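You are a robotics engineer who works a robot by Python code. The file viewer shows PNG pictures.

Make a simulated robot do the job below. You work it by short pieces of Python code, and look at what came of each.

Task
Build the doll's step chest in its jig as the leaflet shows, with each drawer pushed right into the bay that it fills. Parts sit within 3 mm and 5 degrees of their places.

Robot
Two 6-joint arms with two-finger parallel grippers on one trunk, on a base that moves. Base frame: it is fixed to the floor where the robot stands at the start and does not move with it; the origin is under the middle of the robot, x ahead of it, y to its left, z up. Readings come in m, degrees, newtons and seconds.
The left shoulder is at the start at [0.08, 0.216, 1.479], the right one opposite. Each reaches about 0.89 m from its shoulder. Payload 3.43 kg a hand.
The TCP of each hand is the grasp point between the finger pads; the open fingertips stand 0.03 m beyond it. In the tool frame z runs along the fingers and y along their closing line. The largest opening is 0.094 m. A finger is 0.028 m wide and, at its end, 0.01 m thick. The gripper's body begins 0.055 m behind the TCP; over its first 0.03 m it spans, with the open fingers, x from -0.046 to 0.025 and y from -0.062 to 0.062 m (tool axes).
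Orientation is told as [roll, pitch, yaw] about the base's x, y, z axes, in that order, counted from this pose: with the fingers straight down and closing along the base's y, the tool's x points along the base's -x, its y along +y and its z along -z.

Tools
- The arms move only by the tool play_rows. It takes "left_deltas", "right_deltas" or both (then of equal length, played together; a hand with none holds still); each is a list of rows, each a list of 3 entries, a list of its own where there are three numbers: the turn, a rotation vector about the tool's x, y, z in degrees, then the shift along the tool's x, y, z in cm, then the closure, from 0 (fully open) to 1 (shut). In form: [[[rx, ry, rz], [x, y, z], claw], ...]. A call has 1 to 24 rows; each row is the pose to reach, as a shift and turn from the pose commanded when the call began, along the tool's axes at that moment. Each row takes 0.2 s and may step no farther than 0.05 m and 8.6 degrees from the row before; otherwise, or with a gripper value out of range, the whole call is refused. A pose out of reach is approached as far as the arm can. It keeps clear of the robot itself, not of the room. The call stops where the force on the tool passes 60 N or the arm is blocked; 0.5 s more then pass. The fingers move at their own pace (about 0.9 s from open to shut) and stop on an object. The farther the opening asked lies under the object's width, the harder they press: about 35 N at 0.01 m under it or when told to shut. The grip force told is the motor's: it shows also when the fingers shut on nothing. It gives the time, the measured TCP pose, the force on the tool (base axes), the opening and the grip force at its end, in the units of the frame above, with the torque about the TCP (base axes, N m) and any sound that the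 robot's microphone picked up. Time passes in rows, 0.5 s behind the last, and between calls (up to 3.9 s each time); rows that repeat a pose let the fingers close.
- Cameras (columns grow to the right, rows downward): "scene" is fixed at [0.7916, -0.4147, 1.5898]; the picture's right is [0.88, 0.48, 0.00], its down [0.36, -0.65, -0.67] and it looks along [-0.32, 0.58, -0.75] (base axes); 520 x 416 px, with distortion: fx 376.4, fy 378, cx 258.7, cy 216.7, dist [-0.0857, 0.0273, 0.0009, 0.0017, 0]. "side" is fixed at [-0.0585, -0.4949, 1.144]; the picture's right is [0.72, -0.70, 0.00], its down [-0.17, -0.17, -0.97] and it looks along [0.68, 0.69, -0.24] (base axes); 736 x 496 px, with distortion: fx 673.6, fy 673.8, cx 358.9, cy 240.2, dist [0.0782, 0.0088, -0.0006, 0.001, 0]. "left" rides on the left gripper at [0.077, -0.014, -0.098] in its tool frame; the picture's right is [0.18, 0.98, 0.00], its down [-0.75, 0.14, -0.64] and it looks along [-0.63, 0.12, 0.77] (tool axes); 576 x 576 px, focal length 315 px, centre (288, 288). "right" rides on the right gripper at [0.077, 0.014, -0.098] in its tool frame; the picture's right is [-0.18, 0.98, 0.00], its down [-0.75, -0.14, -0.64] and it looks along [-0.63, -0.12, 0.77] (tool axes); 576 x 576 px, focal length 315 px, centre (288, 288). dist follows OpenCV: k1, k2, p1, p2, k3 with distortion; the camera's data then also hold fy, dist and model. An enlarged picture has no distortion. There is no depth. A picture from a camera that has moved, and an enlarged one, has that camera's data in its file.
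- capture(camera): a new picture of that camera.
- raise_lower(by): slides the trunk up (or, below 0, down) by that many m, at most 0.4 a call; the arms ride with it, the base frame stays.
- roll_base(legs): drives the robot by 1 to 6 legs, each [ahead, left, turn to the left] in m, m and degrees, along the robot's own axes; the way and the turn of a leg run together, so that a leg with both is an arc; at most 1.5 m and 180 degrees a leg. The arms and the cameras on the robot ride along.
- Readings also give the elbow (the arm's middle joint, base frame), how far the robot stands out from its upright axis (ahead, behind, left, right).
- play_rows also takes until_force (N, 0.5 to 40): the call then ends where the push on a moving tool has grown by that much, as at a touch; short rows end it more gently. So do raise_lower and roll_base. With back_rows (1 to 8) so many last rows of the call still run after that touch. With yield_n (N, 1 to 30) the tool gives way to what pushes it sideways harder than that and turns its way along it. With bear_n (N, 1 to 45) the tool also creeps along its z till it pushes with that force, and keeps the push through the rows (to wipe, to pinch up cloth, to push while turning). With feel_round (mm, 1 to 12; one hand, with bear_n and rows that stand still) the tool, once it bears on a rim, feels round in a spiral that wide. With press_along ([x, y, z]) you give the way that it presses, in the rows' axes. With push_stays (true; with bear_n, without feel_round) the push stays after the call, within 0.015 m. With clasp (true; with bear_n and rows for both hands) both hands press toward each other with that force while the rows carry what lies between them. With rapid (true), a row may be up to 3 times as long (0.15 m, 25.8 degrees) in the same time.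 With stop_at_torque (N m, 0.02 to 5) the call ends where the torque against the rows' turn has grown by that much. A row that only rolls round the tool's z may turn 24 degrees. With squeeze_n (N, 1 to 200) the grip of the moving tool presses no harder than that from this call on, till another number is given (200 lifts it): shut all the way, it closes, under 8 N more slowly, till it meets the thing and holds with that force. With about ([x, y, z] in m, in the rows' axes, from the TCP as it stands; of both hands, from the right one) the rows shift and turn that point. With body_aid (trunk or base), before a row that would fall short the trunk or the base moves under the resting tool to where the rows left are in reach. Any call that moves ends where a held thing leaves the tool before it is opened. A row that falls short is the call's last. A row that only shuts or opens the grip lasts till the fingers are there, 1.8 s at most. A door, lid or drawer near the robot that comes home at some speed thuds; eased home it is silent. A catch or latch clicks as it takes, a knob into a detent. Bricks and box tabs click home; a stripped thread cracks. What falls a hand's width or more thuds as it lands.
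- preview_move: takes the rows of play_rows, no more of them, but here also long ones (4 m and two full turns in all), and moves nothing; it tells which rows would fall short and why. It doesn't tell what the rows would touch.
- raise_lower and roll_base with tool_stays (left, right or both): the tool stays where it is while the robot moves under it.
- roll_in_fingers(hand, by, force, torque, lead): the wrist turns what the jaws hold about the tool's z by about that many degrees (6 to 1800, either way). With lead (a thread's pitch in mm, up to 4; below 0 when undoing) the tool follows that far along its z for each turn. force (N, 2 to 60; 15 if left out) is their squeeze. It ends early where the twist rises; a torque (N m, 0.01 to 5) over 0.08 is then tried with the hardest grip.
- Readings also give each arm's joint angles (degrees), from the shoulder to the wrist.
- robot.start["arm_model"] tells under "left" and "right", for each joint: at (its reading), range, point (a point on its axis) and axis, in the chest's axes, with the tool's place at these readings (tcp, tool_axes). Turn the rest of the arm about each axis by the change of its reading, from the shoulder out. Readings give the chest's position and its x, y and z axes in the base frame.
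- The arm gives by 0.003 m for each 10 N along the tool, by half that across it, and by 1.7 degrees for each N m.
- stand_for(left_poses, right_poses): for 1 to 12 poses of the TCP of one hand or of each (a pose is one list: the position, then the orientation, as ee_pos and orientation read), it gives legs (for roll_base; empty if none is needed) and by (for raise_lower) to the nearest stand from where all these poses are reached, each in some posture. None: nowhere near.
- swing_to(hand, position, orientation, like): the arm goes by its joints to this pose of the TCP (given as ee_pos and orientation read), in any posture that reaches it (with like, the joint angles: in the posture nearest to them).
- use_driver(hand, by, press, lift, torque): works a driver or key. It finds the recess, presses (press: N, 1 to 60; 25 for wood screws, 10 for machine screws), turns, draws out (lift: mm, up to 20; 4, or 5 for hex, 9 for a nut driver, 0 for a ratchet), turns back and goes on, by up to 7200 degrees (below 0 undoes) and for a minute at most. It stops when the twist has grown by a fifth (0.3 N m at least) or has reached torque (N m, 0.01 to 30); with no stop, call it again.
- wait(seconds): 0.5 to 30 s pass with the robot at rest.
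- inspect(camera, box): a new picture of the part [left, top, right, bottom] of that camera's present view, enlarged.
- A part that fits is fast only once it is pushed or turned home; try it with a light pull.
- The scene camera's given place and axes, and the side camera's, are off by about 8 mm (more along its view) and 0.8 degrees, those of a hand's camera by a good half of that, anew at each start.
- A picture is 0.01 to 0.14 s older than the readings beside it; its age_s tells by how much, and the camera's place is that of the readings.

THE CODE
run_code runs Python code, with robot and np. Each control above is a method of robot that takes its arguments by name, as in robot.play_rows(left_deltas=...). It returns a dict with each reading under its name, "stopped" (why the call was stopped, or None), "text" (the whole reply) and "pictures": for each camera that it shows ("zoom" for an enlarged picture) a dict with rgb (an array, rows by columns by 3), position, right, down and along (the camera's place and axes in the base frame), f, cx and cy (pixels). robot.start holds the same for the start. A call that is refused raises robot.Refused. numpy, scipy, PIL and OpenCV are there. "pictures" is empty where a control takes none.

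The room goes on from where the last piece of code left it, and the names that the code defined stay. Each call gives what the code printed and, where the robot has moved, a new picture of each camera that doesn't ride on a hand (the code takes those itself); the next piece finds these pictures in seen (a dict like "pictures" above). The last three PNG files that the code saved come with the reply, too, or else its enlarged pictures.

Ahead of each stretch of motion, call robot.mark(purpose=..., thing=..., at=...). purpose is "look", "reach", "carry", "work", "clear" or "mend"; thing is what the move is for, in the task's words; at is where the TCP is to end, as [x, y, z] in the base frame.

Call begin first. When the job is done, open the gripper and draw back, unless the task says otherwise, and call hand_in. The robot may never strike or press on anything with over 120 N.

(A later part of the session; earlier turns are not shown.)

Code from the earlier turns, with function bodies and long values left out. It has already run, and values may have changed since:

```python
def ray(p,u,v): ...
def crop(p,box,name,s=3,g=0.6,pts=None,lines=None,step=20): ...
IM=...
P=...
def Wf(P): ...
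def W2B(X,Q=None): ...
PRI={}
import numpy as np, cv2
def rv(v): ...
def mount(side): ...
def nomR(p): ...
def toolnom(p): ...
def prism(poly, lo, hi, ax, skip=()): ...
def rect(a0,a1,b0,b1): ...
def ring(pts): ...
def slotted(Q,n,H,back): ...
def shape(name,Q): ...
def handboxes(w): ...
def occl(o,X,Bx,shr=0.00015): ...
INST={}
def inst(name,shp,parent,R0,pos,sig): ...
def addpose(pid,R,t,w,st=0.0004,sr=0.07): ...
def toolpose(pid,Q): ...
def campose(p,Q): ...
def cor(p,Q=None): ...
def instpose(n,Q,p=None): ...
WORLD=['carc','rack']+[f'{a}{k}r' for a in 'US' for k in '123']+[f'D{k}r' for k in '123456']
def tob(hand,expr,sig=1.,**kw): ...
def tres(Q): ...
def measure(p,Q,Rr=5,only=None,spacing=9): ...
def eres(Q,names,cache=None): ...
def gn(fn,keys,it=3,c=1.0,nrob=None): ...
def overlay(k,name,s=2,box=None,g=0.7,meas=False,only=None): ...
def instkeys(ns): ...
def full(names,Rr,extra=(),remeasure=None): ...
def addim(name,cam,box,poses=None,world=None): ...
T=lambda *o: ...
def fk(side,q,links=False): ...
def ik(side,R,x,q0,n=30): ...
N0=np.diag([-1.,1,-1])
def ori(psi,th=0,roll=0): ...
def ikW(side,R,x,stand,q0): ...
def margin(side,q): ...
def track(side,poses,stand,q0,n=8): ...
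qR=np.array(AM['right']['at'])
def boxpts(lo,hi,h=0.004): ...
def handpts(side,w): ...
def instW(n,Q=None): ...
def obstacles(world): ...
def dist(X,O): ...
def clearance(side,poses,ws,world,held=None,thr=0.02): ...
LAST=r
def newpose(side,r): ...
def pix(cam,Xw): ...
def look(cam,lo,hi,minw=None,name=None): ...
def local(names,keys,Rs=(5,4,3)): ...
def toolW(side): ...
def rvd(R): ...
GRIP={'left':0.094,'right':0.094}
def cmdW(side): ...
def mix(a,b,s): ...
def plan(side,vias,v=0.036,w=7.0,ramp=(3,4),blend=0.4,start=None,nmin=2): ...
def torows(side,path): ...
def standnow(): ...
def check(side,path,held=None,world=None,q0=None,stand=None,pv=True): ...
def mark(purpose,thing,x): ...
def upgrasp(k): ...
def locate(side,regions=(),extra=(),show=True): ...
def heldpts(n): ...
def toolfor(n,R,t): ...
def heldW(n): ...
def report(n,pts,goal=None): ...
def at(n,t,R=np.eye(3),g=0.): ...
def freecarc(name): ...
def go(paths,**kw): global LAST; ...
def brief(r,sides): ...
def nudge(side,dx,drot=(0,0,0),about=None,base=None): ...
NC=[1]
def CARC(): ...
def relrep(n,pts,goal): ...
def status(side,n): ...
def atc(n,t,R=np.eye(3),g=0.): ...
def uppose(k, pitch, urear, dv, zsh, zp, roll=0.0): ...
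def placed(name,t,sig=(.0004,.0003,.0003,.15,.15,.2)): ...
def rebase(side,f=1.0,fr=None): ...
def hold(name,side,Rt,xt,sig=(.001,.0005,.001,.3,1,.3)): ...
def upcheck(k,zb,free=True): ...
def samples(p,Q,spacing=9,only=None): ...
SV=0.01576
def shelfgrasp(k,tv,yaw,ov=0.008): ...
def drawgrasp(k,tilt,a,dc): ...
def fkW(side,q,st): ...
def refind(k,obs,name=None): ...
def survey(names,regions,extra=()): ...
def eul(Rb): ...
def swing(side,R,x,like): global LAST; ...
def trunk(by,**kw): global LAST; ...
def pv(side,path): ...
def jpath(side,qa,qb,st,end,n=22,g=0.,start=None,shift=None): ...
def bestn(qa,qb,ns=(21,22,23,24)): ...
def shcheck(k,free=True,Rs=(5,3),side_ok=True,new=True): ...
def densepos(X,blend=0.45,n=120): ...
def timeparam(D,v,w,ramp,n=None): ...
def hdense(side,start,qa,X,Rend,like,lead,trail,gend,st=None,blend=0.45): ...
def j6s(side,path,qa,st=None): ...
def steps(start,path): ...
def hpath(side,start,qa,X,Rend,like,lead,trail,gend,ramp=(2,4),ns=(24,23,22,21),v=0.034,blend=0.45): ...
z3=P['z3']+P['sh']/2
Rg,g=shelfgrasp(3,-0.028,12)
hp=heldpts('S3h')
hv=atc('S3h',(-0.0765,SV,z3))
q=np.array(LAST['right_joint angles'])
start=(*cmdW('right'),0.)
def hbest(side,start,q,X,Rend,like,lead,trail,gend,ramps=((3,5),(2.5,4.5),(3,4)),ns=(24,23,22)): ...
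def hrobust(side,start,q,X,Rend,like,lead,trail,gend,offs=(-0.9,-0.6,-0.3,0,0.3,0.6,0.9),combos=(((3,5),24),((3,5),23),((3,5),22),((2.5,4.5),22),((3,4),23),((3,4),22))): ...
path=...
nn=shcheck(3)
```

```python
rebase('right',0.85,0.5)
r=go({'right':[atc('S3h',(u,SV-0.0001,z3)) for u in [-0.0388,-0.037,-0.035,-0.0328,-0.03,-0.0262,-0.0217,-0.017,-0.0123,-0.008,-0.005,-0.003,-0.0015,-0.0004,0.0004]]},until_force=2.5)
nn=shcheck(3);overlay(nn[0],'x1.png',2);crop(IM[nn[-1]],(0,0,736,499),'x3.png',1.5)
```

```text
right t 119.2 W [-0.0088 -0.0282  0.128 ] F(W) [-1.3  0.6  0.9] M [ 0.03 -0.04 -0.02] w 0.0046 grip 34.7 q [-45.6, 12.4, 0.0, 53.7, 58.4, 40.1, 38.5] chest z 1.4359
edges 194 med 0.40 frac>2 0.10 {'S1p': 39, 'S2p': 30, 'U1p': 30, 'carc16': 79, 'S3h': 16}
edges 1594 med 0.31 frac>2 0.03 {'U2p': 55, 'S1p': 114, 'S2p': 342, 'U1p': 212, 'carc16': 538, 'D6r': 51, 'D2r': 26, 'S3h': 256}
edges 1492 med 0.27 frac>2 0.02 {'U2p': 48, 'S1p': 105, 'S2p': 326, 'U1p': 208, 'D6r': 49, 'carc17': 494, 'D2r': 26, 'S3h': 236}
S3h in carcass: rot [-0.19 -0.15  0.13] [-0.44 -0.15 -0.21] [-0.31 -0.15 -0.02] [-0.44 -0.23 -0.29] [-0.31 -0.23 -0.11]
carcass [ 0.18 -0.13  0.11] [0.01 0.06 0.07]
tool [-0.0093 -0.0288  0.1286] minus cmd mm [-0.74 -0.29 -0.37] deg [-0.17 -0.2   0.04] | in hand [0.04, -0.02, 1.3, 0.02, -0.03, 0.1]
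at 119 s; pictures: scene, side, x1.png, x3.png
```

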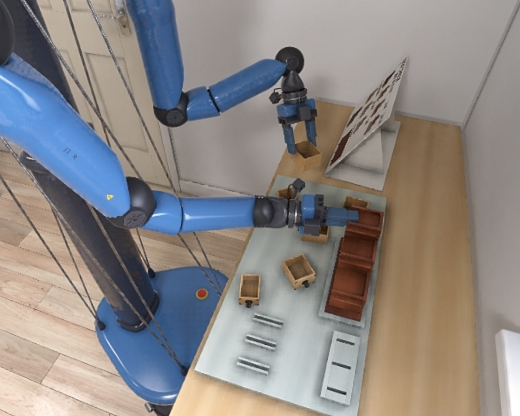

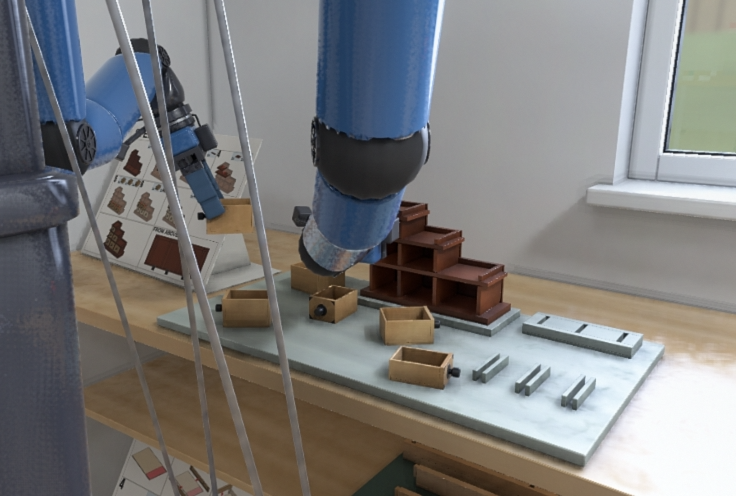

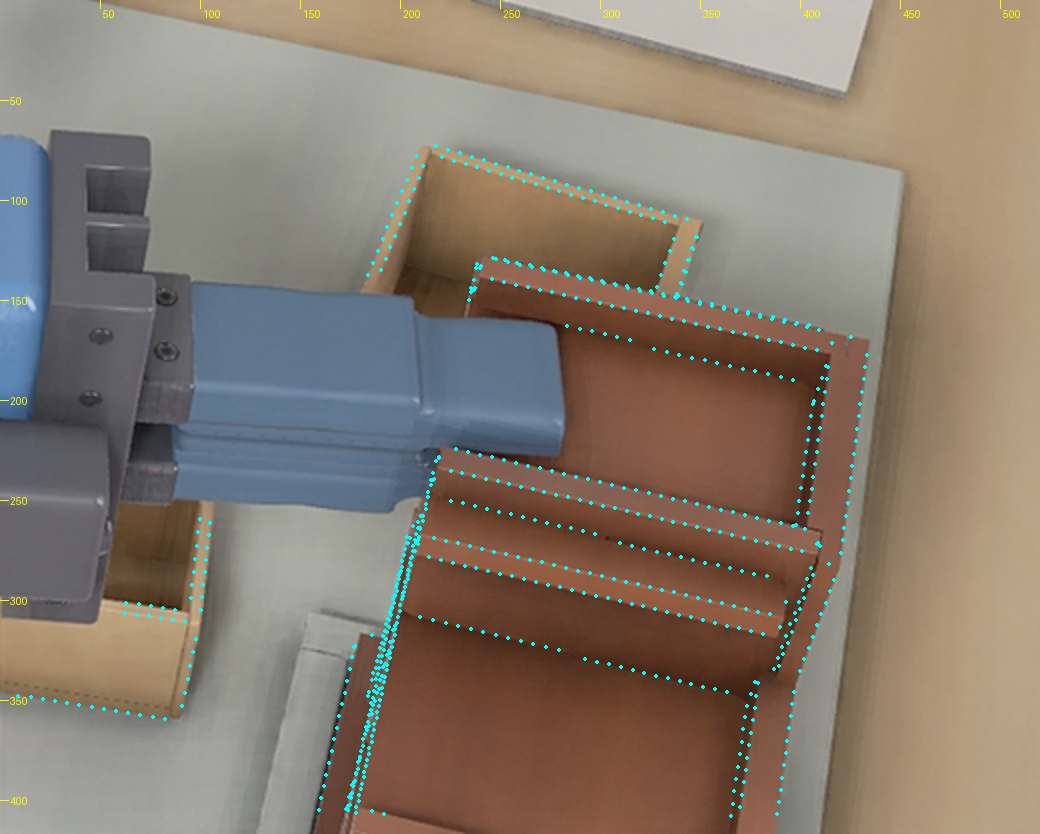

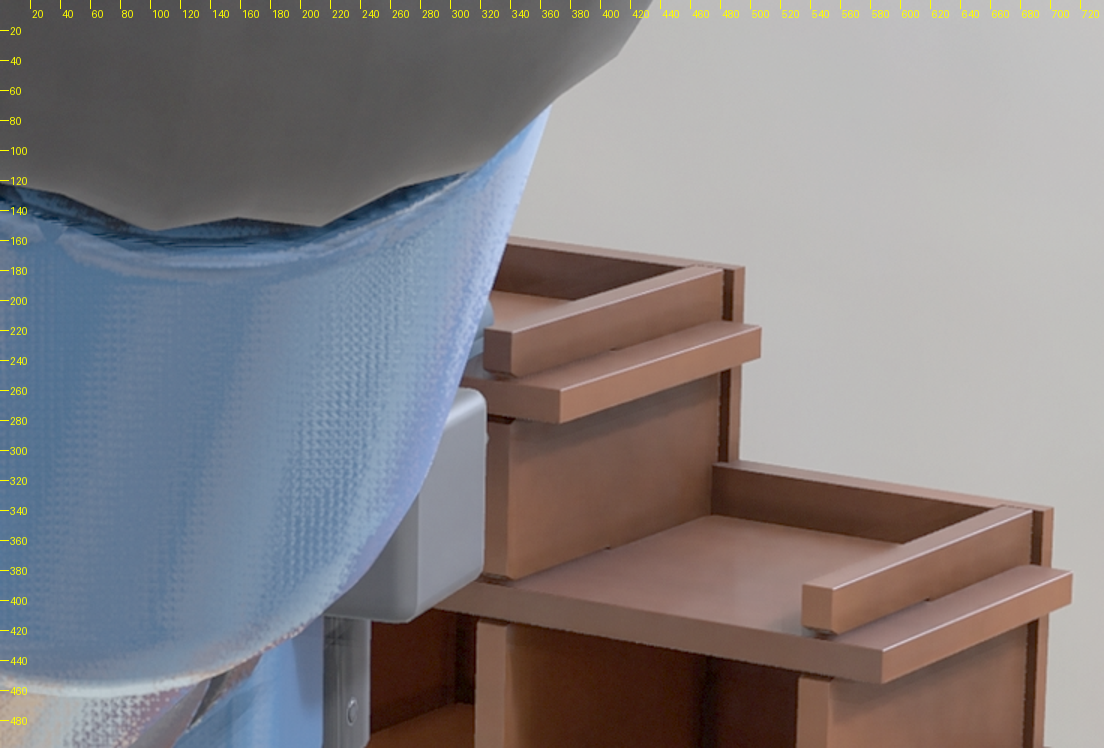

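```python
R,x=cmdW('right');x=x-[0.0004,0,0];placed('S3',(-0.0003,SV-0.0002,z3-0.0002))
mark('clear','short shelf',(-0.04,-0.35,0.13));r=go({'right':[(*cmdW('right')[:2],0.018)]});assert r['right_width']>0.014
q=np.array(LAST['right_joint angles']);start=(*cmdW('right'),0.018)
p3=hrobust('right',start,q,[x+[-0.072,-0.002,0.0],(-0.1,-0.2,0.14),(-0.04,-0.35,0.13)],ori(35),qR,0.036,0.0,0.075,combos=(((2.5,3.5),24),((2,3),24),((2,3),23),((2.5,4),24)),offs=(-0.9,-0.6,-0.3,0,0.3,0.6,0.9))
check('right',p3,q0=q);print(clearance('right',[p[:2] for p in p3[4:]],[p[2] for p in p3[4:]],WORLD,None,0.04))
```

```text
right t 120.0 W [-0.0086 -0.0282  0.1276] F(W) [-1.  -0.5  0.6] M [-0.02 -0.01  0.01] w 0.0178 grip 0.0 q [-45.6, 12.5, 0.0, 53.5, 58.3, 40.2, 38.7] chest z 1.4359
-0.9 [0, 0, 0, 0]
-0.6 [0, 0, 0, 0]
-0.3 [0, 0, 0, 0]
0 [1, 1, 1, 1]
0.3 [1, 1, 1, 1]
0.6 [1, 1, 1, 1]
0.9 [1, 1, 1, 1]
take 0.3
rows 24 q_end [  -0.   14.    0.   89.    0. -104.  -35.] margin 11.3 err 0.0000 maxdq 14
clear {('fing', 'S3p'): (5.7, 0), ('fing', 'carc17'): (8.1, 0), ('fing', 'U1p'): (8.3, 0)}
preview: every row is in reach
{}
at 120 s; pictures: scene, side
```

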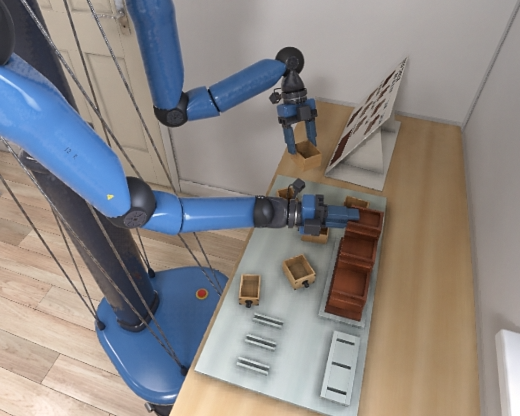

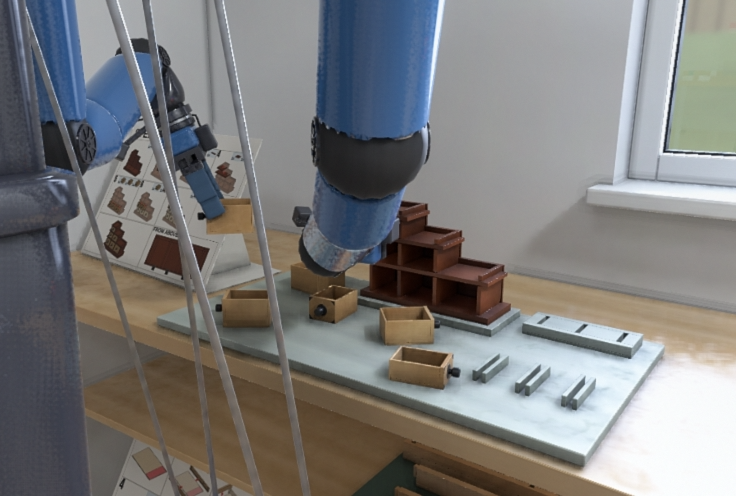

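```python
BAY={1:((0+P['v1']+0.003)/2,0.),3:((P['v1']+P['v2'])/2,0.),6:((P['v2']+P['v3'])/2,0.),2:((0+P['v1']+0.003)/2,P['z1']+0.0061),4:((P['v1']+P['v2'])/2,P['z1']+0.0061),5:((0+P['v1']+0.003)/2,P['z2']+0.0061)}
O=obstacles([w for w in WORLD if w in('D2r','D4r','D5r')])
for k in (3,6,1):
    X=np.concatenate([boxpts(a,b,0.003) for a,b in shape(f'D{k}',P)[1]])
    print(k,{n:round(d*1000,1) for n,d in dist(X+[-0.072,BAY[k][0],0.001],O).items() if d<0.02})
R4,g4,hd=drawgrasp(4,0,0.006,0.010);wo=P['d4w']+0.016;mid=(ori(55),np.array([-0.09,-0.17,0.125]),wo)
pA=hrobust('right',start,q,[x+[-0.072,-0.002,0.0],(-0.105,-0.12,0.145),mid[1]],mid[0],qR,0.036,0.0,wo,combos=(((2.5,2),24),((2,2),24),((2,2),23),((2.5,2.5),24)),offs=(-0.3,0,0.3,0.6,0.9))
qm=check('right',pA,q0=q);print(clearance('right',[p[:2] for p in pA[4:]],[p[2] for p in pA[4:]],WORLD,None,0.04))
pB=plan('right',[(R4,g4+[0,0,0.04],wo),(R4,g4,wo)],start=pA[-1],v=0.02,w=8,ramp=(1.5,5),blend=0.25)
check('right',pB,q0=qm,pv=False);print(clearance('right',[p[:2] for p in pB],wo,WORLD,None,0.03))
```

```text
3 {'D4r': np.float64(-9.8)}
6 {'D4r': np.float64(-12.5)}
1 {'D2r': np.float64(-2.2)}
-0.3 [0, 0, 0, 0]
0 [1, 1, 1, 1]
0.3 [1, 1, 1, 1]
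0.6 [1, 1, 1, 1]
0.9 [1, 1, 1, 1]
take 0.3
rows 24 q_end [ -25.   13.    0.   91.    0. -103.  -30.] margin 11.5 err 0.0000 maxdq 20
clear {('fing', 'S3p'): (5.7, 0), ('fing', 'carc17'): (8.1, 0), ('fing', 'U1p'): (8.3, 0)}
preview: every row is in reach
{}
rows 14 q_end [ -27.   19.    0.   64.    0.  -82. -105.] margin 12.2 err 0.0000 maxdq 8
clear {('fing', 'D4r'): (8.0, 11), ('fing', 'carc17'): (11.1, 13)}
{('fing', 'D4r'): (8.0, 11), ('fing', 'carc17'): (11.1, 13), ('fing', 'mat'): (15.3, 13), ('body', 'S2p'): (18.7, 13), ('fing', 'S2p'): (20.2, 8), ('fing', 'S1p'): (20.3, 13), ('fing', 'U2p'): (20.5, 13), ('body', 'U2p'): (21.5, 13)}
at 120 s; pictures: scene, side
```

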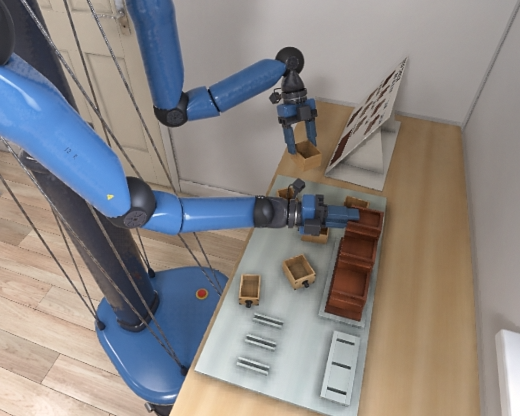

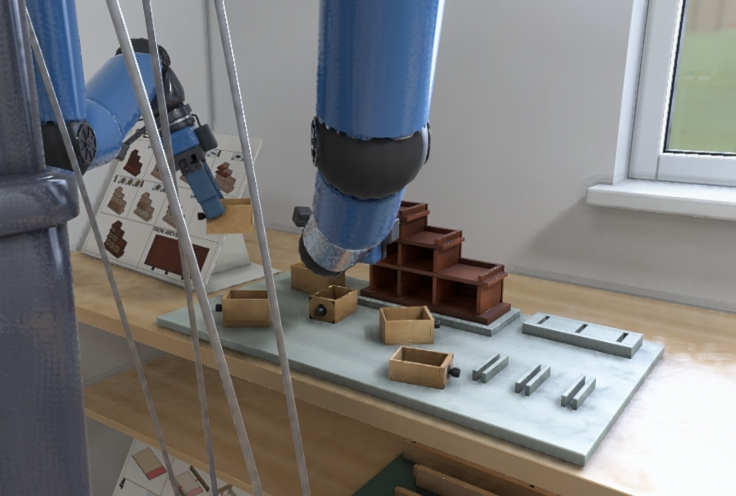

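```python
mark('reach','second-row middle drawer',g4);r=go({'right':pA})
pid=newpose('right',LAST);local([pid],instkeys([pid]),(5,3))
nn=survey(['D4r'],[('right',(-0.14,-0.17,-0.02),(-0.04,-0.07,0.02)),('side',(-0.14,-0.17,-0.02),(-0.04,-0.07,0.02))]);overlay(pid,'x1.png',1.5)
R,x=toolW('right');print((x-cmdW('right')[1])*1000,rvd(R@cmdW('right')[0].T))
```

```text
right t 125.7 W [-0.0883 -0.1702  0.1252] F(W) [-0.2  0.2 -1. ] M [ 0.01 -0.02  0.02] w 0.0761 grip 0.2 q [-24.7, 12.6, 0.0, 91.2, -0.2, -104.0, -30.7] chest z 1.4359
edges 143 med 0.51 frac>2 0.15 {'U2p': 7, 'S1p': 14, 'U1p': 2, 'D4r': 44, 'D1r': 29, 'D5r': 31, 'carc17': 14, 'D2r': 2}
edges 692 med 0.34 frac>2 0.04 {'U2p': 38, 'U1p': 16, 'D4r': 382, 'D6r': 1, 'D5r': 95, 'carc17': 116, 'D2r': 44}
D4r [-0.0663 -0.1456 -0.0219] moved mm [-0.2  0.2 -0. ] deg [0.  0.  0.1]
[ 0.7176 -0.2347  2.3453] [-0.2669  0.1256  0.1549]
at 126 s; pictures: scene, side, x1.png
```

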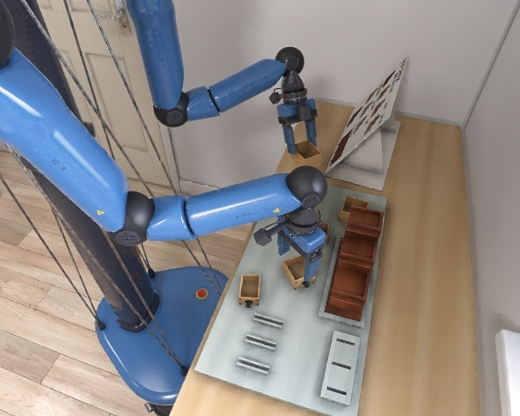

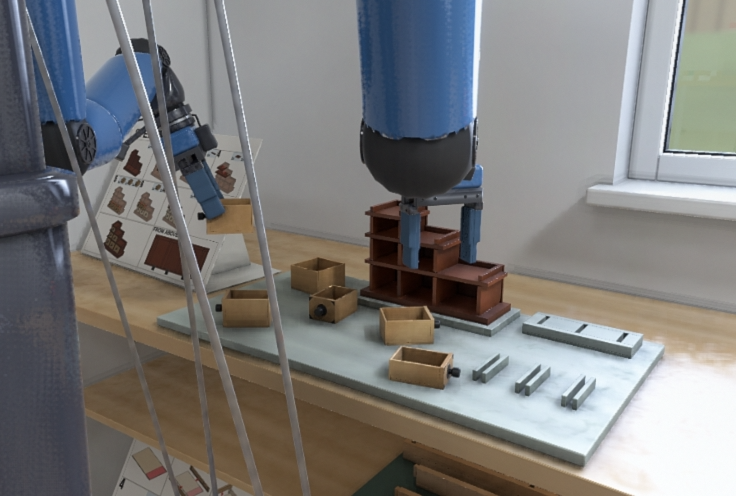

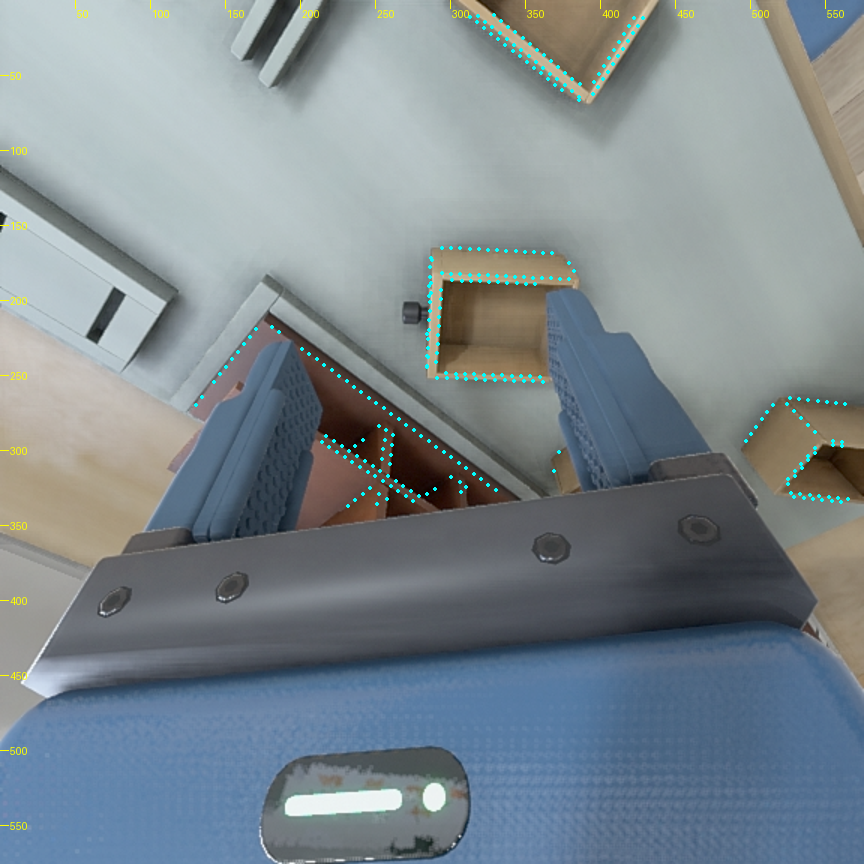

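```python
R4,g4,hd=drawgrasp(4,0,0.006,0.010)
pB=plan('right',[(R4,g4+[0,0,0.04],wo),(R4,g4,wo)],v=0.02,w=8,ramp=(2,5),blend=0.25)
r=go({'right':pB})
def dgcheck(side,k):
    R,t=instW(f'D{k}r');c=t+R@np.array([0.03,0,0.02])
    pid,nm=locate(side,[(side,c-[0.04,0.04,0.02],c+[0.04,0.04,0.02]),('side',c-[0.04,0.04,0.02],c+[0.04,0.04,0.02])])
    Rt,xt=toolW(side);print('tcp in drawer',(R.T@(xt-t)).round(4),'rot',rvd(R.T@Rt@N0.T).round(2));overlay(pid,'x1.png',1.5);return pid,nm
pid,nm=dgcheck('right',4)
```

```text
right t 128.9 W [-0.0699 -0.1425  0.0252] F(W) [-0.2 -0.2  0.4] M [ 0.   -0.03 -0.01] w 0.0727 grip 0.1 q [-26.9, 18.9, 0.0, 63.8, -0.1, -83.0, -104.5] chest z 1.4359
edges 286 med 0.42 frac>2 0.08 {'U2p': 32, 'S1p': 75, 'U1p': 18, 'D4r': 57, 'U3p': 21, 'D5r': 45, 'carc17': 38}
edges 805 med 0.45 frac>2 0.03 {'U2p': 34, 'S1p': 77, 'U1p': 30, 'D4r': 365, 'U3p': 21, 'D5r': 137, 'carc17': 112, 'D2r': 29}
tool [-0.0695 -0.1417  0.0248] minus cmd mm [ 0.76 -0.63  1.31] deg [-0.31  0.19 -0.16] | vision-reading [0.41, 0.06, -0.4, 0.0, 0.03, 0.04]
tcp in drawer [ 0.005  -0.0002  0.0467] rot [ 0.35  0.11 -0.16]
at 129 s; pictures: scene, side, x1.png
```

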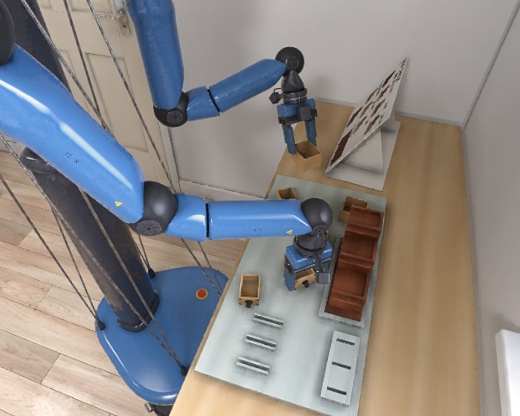

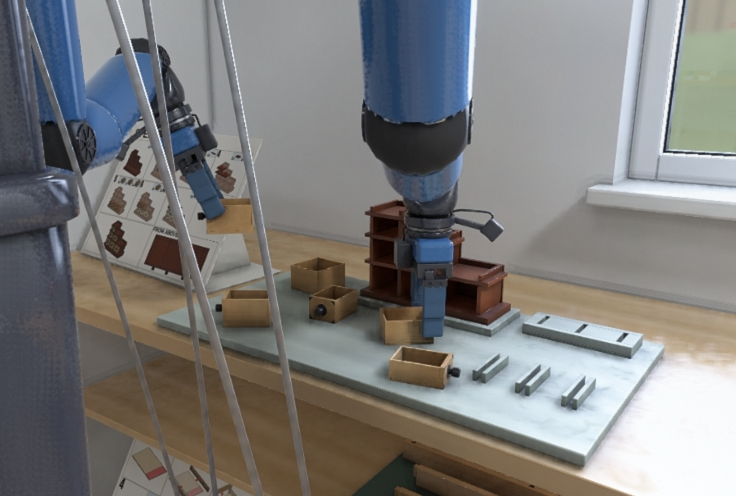

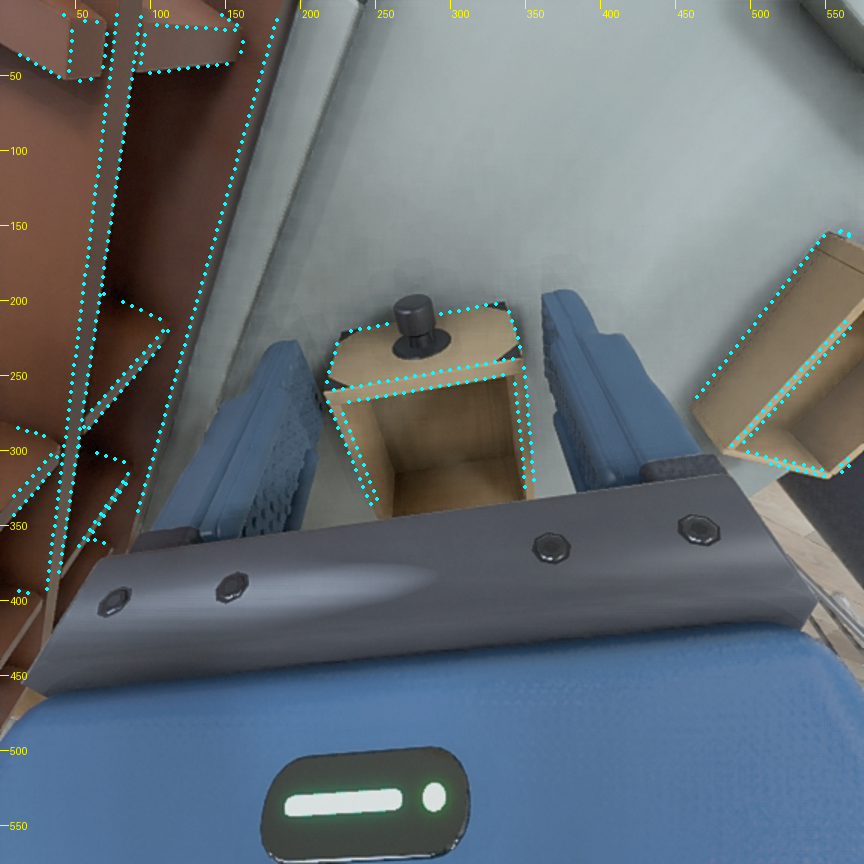

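```python
def dgrip(side,k):
    R,x=cmdW(side);r=go({side:[(R,x,P[f'd{k}w']-0.007)]});Rt,xt=toolW(side);Rd,td=instW(f'D{k}r');y=Rt[:,1]
    hold(f'D{k}',side,R,xt+y*((td-xt)@y),(.001,.0005,.001,.3,1.5,.3));return r
r=dgrip('right',4);wg=GRIP['right'];R,x=cmdW('right')
park=(ori(0),np.array([-0.03,-0.36,0.115]),wg)
path=plan('right',[(R,x+[-0.004,0,0.045],wg),(ori(70),(-0.1,-0.26,0.1),wg),park],v=0.03,w=8,ramp=(3,3),blend=0.45)
check('right',path,held=heldpts('D4h'),pv=False);print(clearance('right',[p[:2] for p in path[2:]],wg+0.007,WORLD,heldpts('D4h'),0.025))
assert r['right_width']>0.052
```

```text
right t 129.6 W [-0.0697 -0.1424  0.0247] F(W) [ 0.3  0.2 -0.5] M [-0.02 -0.01  0.03] w 0.0564 grip 23.2 q [-26.9, 19.0, 0.0, 63.7, -0.2, -82.9, -104.5] chest z 1.4359
rows 21 q_end [   1.   16.    0.   85.    0. -100.   -1.] margin 13.9 err 0.0000 maxdq 6
clear {('held', 'mat'): (5.8, 0)}
{}
at 130 s; pictures: scene, side
```

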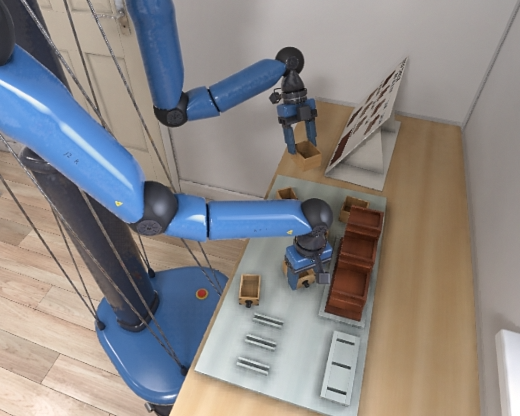

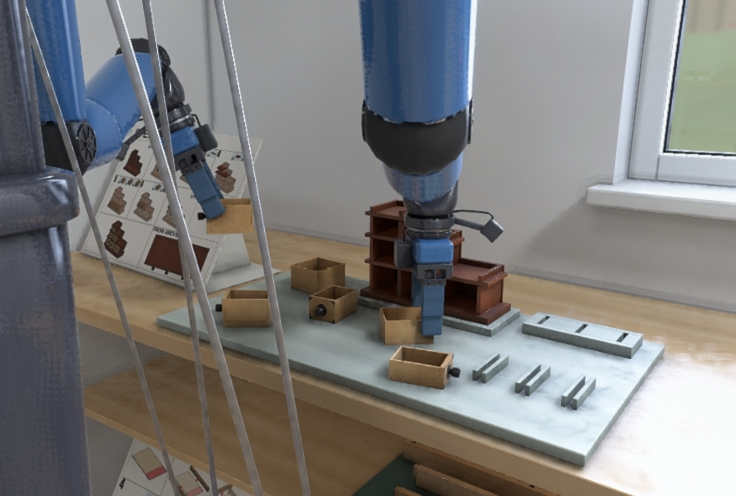

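```python
mark('carry','second-row middle drawer',park[1]);r=go({'right':path})
pr_=newpose('right',LAST);pl_=newpose('left',LAST)
local([pr_],instkeys([pr_,'D4h']),(5,3));status('right','D4h')
def frame_survey(extra=()):
    NC[0]+=1;cn=freecarc(f'carc{NC[0]}')
    for a_,s_ in (('z',0.00005),('rx',0.01),('ry',0.01)): P[cn+'.'+a_]=0.;PRI[cn+'.'+a_]=(0.,s_)
    INST[cn]['R0']=rv([0,0,rvd(INST[cn]['R0'])[2]])
    nn=[look('side',(-0.01,-0.09,0.07),(0.07,0.02,0.145)),look('side',(-0.01,-0.1,0.0),(0.05,0.02,0.08)),look('side',(-0.01,-0.21,0.0),(0.07,-0.1,0.08)),look('scene',(-0.01,-0.09,0.05),(0.08,0.02,0.145)),look('scene',(-0.01,-0.21,0.0),(0.08,-0.1,0.1))]
    parts=[w for w in WORLD if w[-1]=='p']
    for n in parts:
        for a_ in ['x','y','z']: PRI[n+'.'+a_]=(P[n+'.'+a_],0.0008 if a_=='x' else 0.0003)
    local(nn,instkeys([cn]+parts),(5,3,2));Rc,tc=instW(cn);print('carcass',(tc*1000).round(2),rvd(Rc).round(2))
    for n in parts:
        k=int(n[1])
        if n[0]=='U': relrep(n,[(0,0,0),(0,0,P['H%d'%(4-k)])],np.array([0,P[f'v{k}'],0]))
        if n[0]=='S': relrep(n,[(0,0,0),(0,-P[f's{k}l'],0)],np.array([0,SV,P[f'z{k}']+P['sh']/2]))
        if n[0]=='D': relrep(n,[(0,0,0)],np.array([0,*BAY[k]]))
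    return nn
nn=frame_survey();crop(IM[nn[1]],(0,0,736,499),'x1.png',1.5,step=0)
R,t=heldW('D3h');c=t+R@np.array([0.03,0,0.02])
la=[look('left',c-[0.04,0.04,0.02],c+[0.04,0.04,0.02]),look('side',c-[0.04,0.04,0.03],c+[0.04,0.04,0.03]),look('scene',c-[0.04,0.04,0.03],c+[0.04,0.04,0.03])]
local([pl_]+la,instkeys([pl_,'D3h']),(6,4,3));status('left','D3h');R,t=heldW('D3h');print(rvd(rv([0,0,45])@R));overlay(la[1],'x2.png',1.5)
```

```text
right t 134.3 W [-0.0297 -0.3603  0.1167] F(W) [ 0.6 -0.3  0.3] M [0.02 0.04 0.  ] w 0.0564 grip 22.7 q [1.1, 15.8, 0.0, 84.9, -0.1, -100.9, -1.3] chest z 1.4359
edges 102 med 0.26 frac>2 0.00 {'S1p': 20, 'U3p': 14, 'D4h': 35, 'carc17': 33}
carcass [ 0.18 -0.13  0.11] [0.01 0.06 0.07]
tool [-0.0301 -0.359   0.118 ] minus cmd mm [-0.09  1.02  2.99] deg [-0.06  0.19  0.11] | in hand [-0.04, -0.29, -0.59, -0.02, 0.78, 0.01]
edges 2570 med 0.27 frac>2 0.01 {'U2p': 279, 'S1p': 409, 'S2p': 406, 'U1p': 237, 'U3p': 105, 'D6r': 74, 'carc18': 817, 'S3p': 166, 'D2r': 77}
carcass [ 0.37 -0.04  0.03] [0.   0.   0.01]
U1p in carcass: rot [ 0.03 -0.03 -0.06] [-0.24 -0.19  0.05] [-0.32 -0.26  0.05]
U2p in carcass: rot [ 0.01  0.01 -0.06] [-0.01  0.   -0.19] [ 0.01 -0.02 -0.19]
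U3p in carcass: rot [ 0.05  0.01 -0.08] [ 0.13 -0.16 -0.05] [ 0.15 -0.22 -0.05]
S1p in carcass: rot [0.04 0.04 0.17] [-0.3  -0.25 -0.27] [ 0.35 -0.25 -0.42]
S2p in carcass: rot [ 0.03 -0.04 -0.03] [-0.19 -0.31 -0.21] [-0.27 -0.31 -0.28]
S3p in carcass: rot [0.04 0.02 0.04] [-0.3  -0.31 -0.27] [-0.25 -0.31 -0.33]
edges 684 med 0.52 frac>2 0.12 {'S2p': 43, 'U1p': 2, 'D6r': 22, 'carc18': 17, 'D1r': 128, 'S3p': 11, 'D5r': 24, 'D4h': 2, 'carc17': 8, 'D2r': 23, 'D3h': 404}
carcass [ 0.37 -0.04  0.03] [0.   0.   0.01]
tool [-0.1703  0.1884  0.1647] minus cmd mm [-0.2  -1.53 -0.4 ] deg [0.21 0.07 0.04] | in hand [1.36, -0.13, -1.07, -0.14, 0.54, 0.03]
[0.2421 0.7382 0.027 ]
at 134 s; pictures: scene, side, x1.png, x2.png
```

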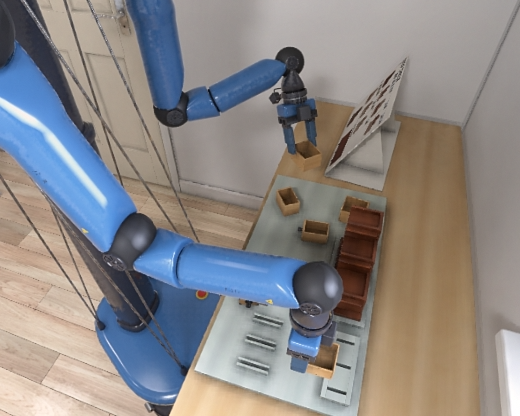

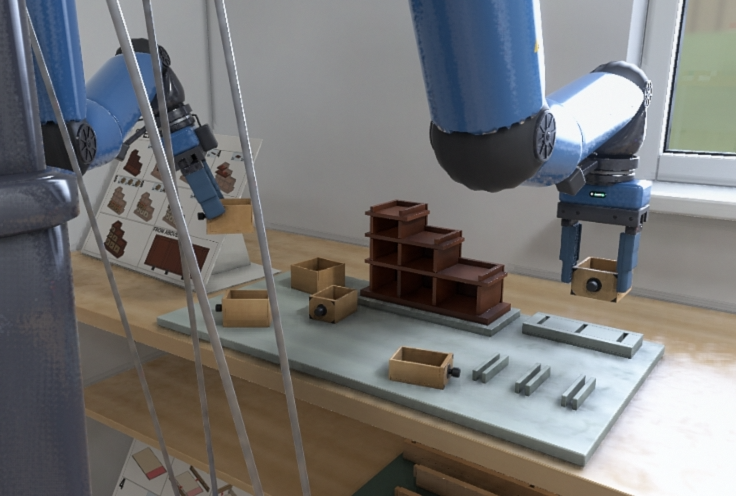

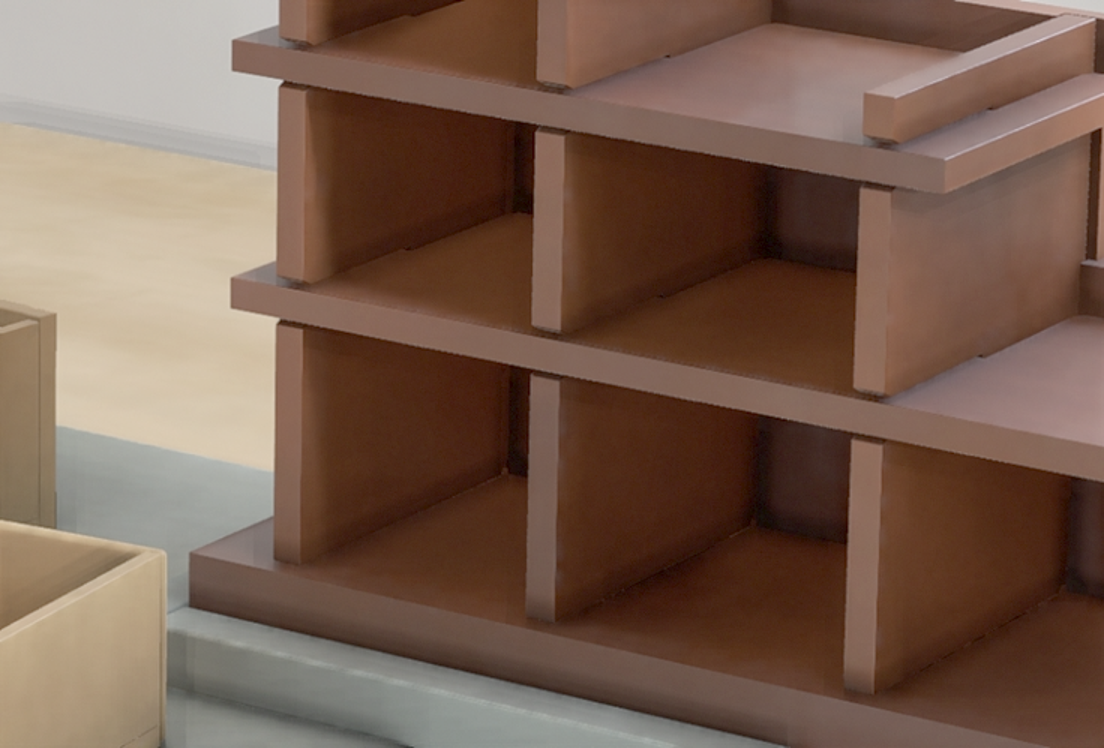

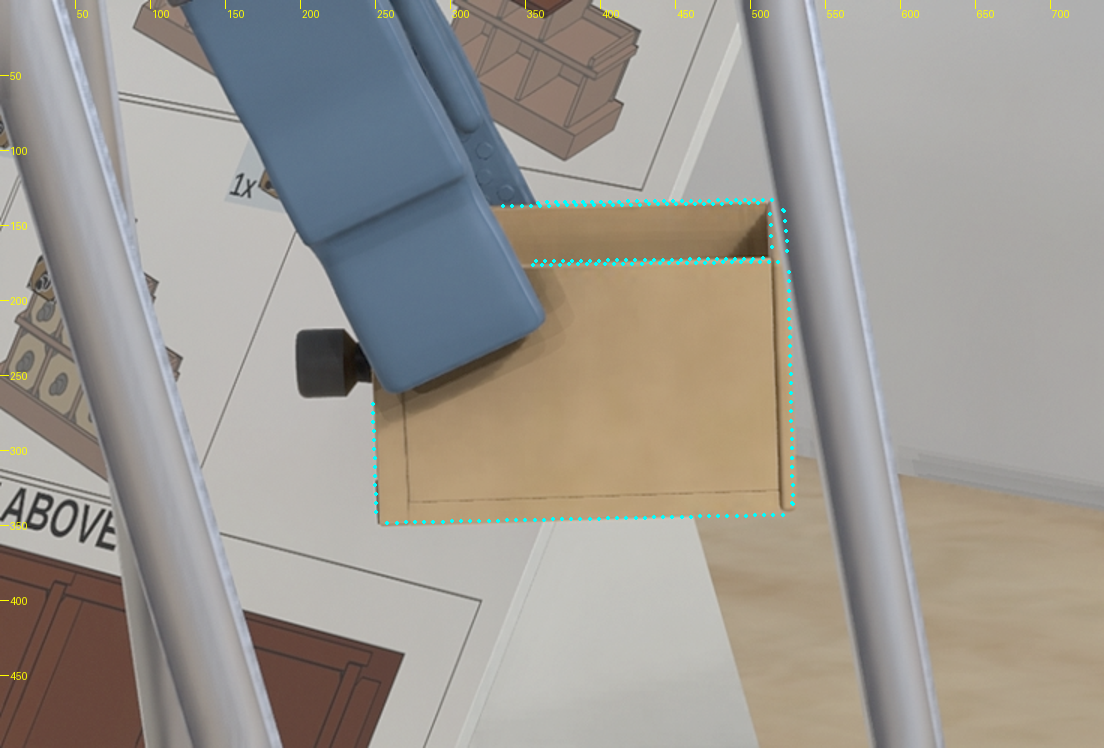

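```python
# knob length, from the untouched drawer 2
R,t=instW('D2r');c=cor(IM['t6']);o_,d_=ray(c,459/2,600/2);ax=W2B(t+R@np.array([0,0,P['d2h']/2]));dirn=Wf(P)[0]@R[:,0]
s_=np.linalg.lstsq(np.stack([dirn,-d_],1),o_-ax,rcond=None)[0];print('knob tip at a=',s_[0])
BAY[3]=(-0.08283,0.);BAY[6]=(-0.15162,0.);BAY[1]=(-0.02408,0.);BAY[2]=(-0.0241,0.0516);BAY[4]=(-0.08286,0.0516);BAY[5]=(-0.0241,0.0955)
def dat(k,u,dv=0,dz=0.0011,yaw=0,pitch=0,g=None,side=None):
    n=f'D{k}h';R=rv([0,pitch,yaw]);pt=np.array([P['dL'],0,0]) if 0 else np.zeros(3)
    return atc(n,np.array([u,BAY[k][0]+dv,BAY[k][1]+dz]),R,GRIP[INST[n]['parent']] if g is None else g)
rebase('left',0.5,0.5);hv=dat(3,-0.077)
pl=plan('left',[(ori(-8,24),hv[1]+[-0.03,0.03,0.065],hv[2]),(hv[0],hv[1]+[-0.012,0,0.008],hv[2]),hv],v=0.03,ramp=(3,6),blend=0.45)
check('left',pl,held=heldpts('D3h'));print(clearance('left',[p[:2] for p in pl[:-4]],0.057,WORLD,heldpts('D3h'),0.03))
print(clearance('left',[dat(3,u)[:2] for u in (-0.06,-0.04,-0.03)],0.07,WORLD))
```

```text
knob tip at a= -0.01383203836414988
rows 16 q_end [-27.   1.   0.  90. -11. -69.  29.] margin 11.6 err 0.0000 maxdq 10
clear {('held', 'carc18'): (3.2, 15), ('held', 'U1p'): (7.9, 15), ('held', 'S1p'): (8.1, 15), ('held', 'U2p'): (8.2, 15)}
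preview: every row is in reach
{('held', 'U1p'): (26.8, 11), ('held', 'S1p'): (26.8, 11), ('held', 'S2p'): (28.8, 11)}
{('fing', 'U1p'): (1.1, 2), ('fing', 'U2p'): (1.2, 2), ('fing', 'S1p'): (5.1, 2), ('body', 'S3p'): (7.6, 2), ('body', 'U1p'): (12.9, 2)}
at 134 s; pictures: scene, side
```

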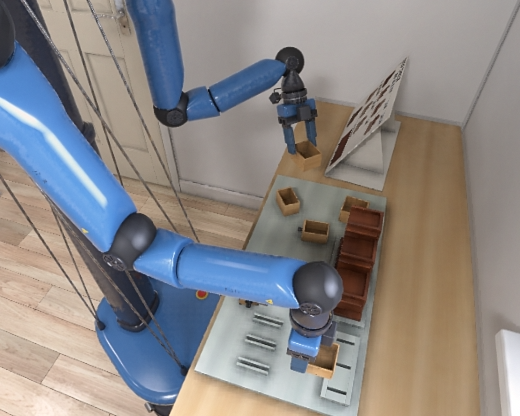

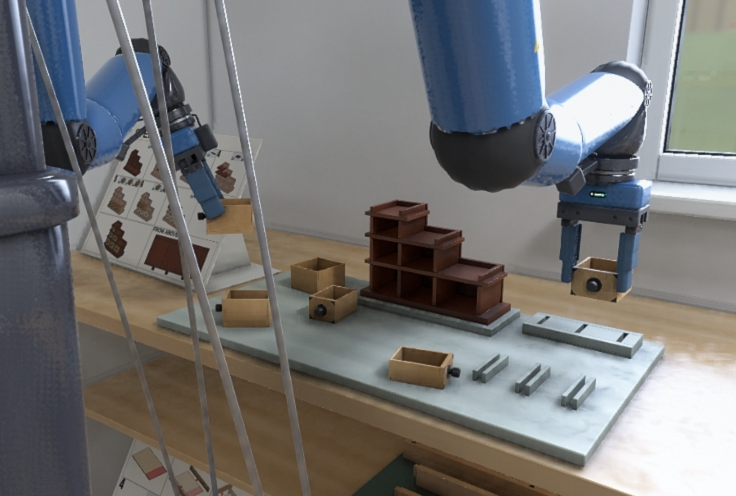

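```python
mark('carry','bottom middle drawer',dat(3,-0.032)[1]);r=go({'left':pl})
def dcheck(k,free=False,Rs=(6,4,3)):
    n=f'D{k}h';side=INST[n]['parent'];pid=newpose(side,LAST);R,t=heldW(n);w=P[f'd{k}w']/2+0.008;h=P[f'd{k}h'];v,z=BAY[k]
    names=[look(side,(t[0],v-w,z-0.005),(0.005,v+w,z+h+0.008)),look('side',(t[0],v-w,z-0.005),(0.01,v+w,z+h+0.008)),look('scene',(t[0],v-w,z-0.005),(0.01,v+w,z+h+0.008)),look(side,(t[0],v-0.1,z-0.03),(0.005,v+0.1,z+h+0.03))]
    ks=instkeys([pid,n]);local([pid],instkeys([pid]),(4,));local([pid]+names,ks,Rs)
    relrep(n,[(0.069,0,0),(0.069,0,h),(0,0,0)],np.array([0,v,z]));status(side,n);return names
nn=dcheck(3);overlay(nn[0],'x1.png',1.5);overlay(nn[1],'x2.png',1.5);overlay(nn[2],'x3.png',2)
```

```text
left t 137.9 W [-0.0736 -0.0818  0.0565] F(W) [-0.1 -0.1 -0.6] M [0.03 0.01 0.03] w 0.0561 grip 23.3 q [-26.8, 1.0, 0.0, 89.7, -11.7, -69.1, 29.1] chest z 1.4359
edges 285 med 0.39 frac>2 0.14 {'U2p': 4, 'S1p': 51, 'U1p': 10, 'U3p': 21, 'D6r': 48, 'carc18': 18, 'D2r': 69, 'D3h': 64}
edges 1470 med 0.36 frac>2 0.07 {'U2p': 96, 'S1p': 312, 'S2p': 58, 'U1p': 64, 'U3p': 46, 'D6r': 78, 'carc18': 133, 'S3p': 28, 'D2r': 210, 'D3h': 445}
D3h in carcass: rot [ 0.25  0.16 -0.01] [-77.96   1.     0.34] [-77.83   0.81   0.34] [-77.96   1.02   0.54]
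carcass [ 0.37 -0.04  0.03] [0.   0.   0.01]
tool [-0.0744 -0.0819  0.0567] minus cmd mm [-0.94  0.73 -0.46] deg [0.3  0.08 0.07] | in hand [1.35, -0.12, -0.95, -0.06, 0.63, 0.09]
at 138 s; pictures: scene, side, x1.png, x2.png, x3.png
```

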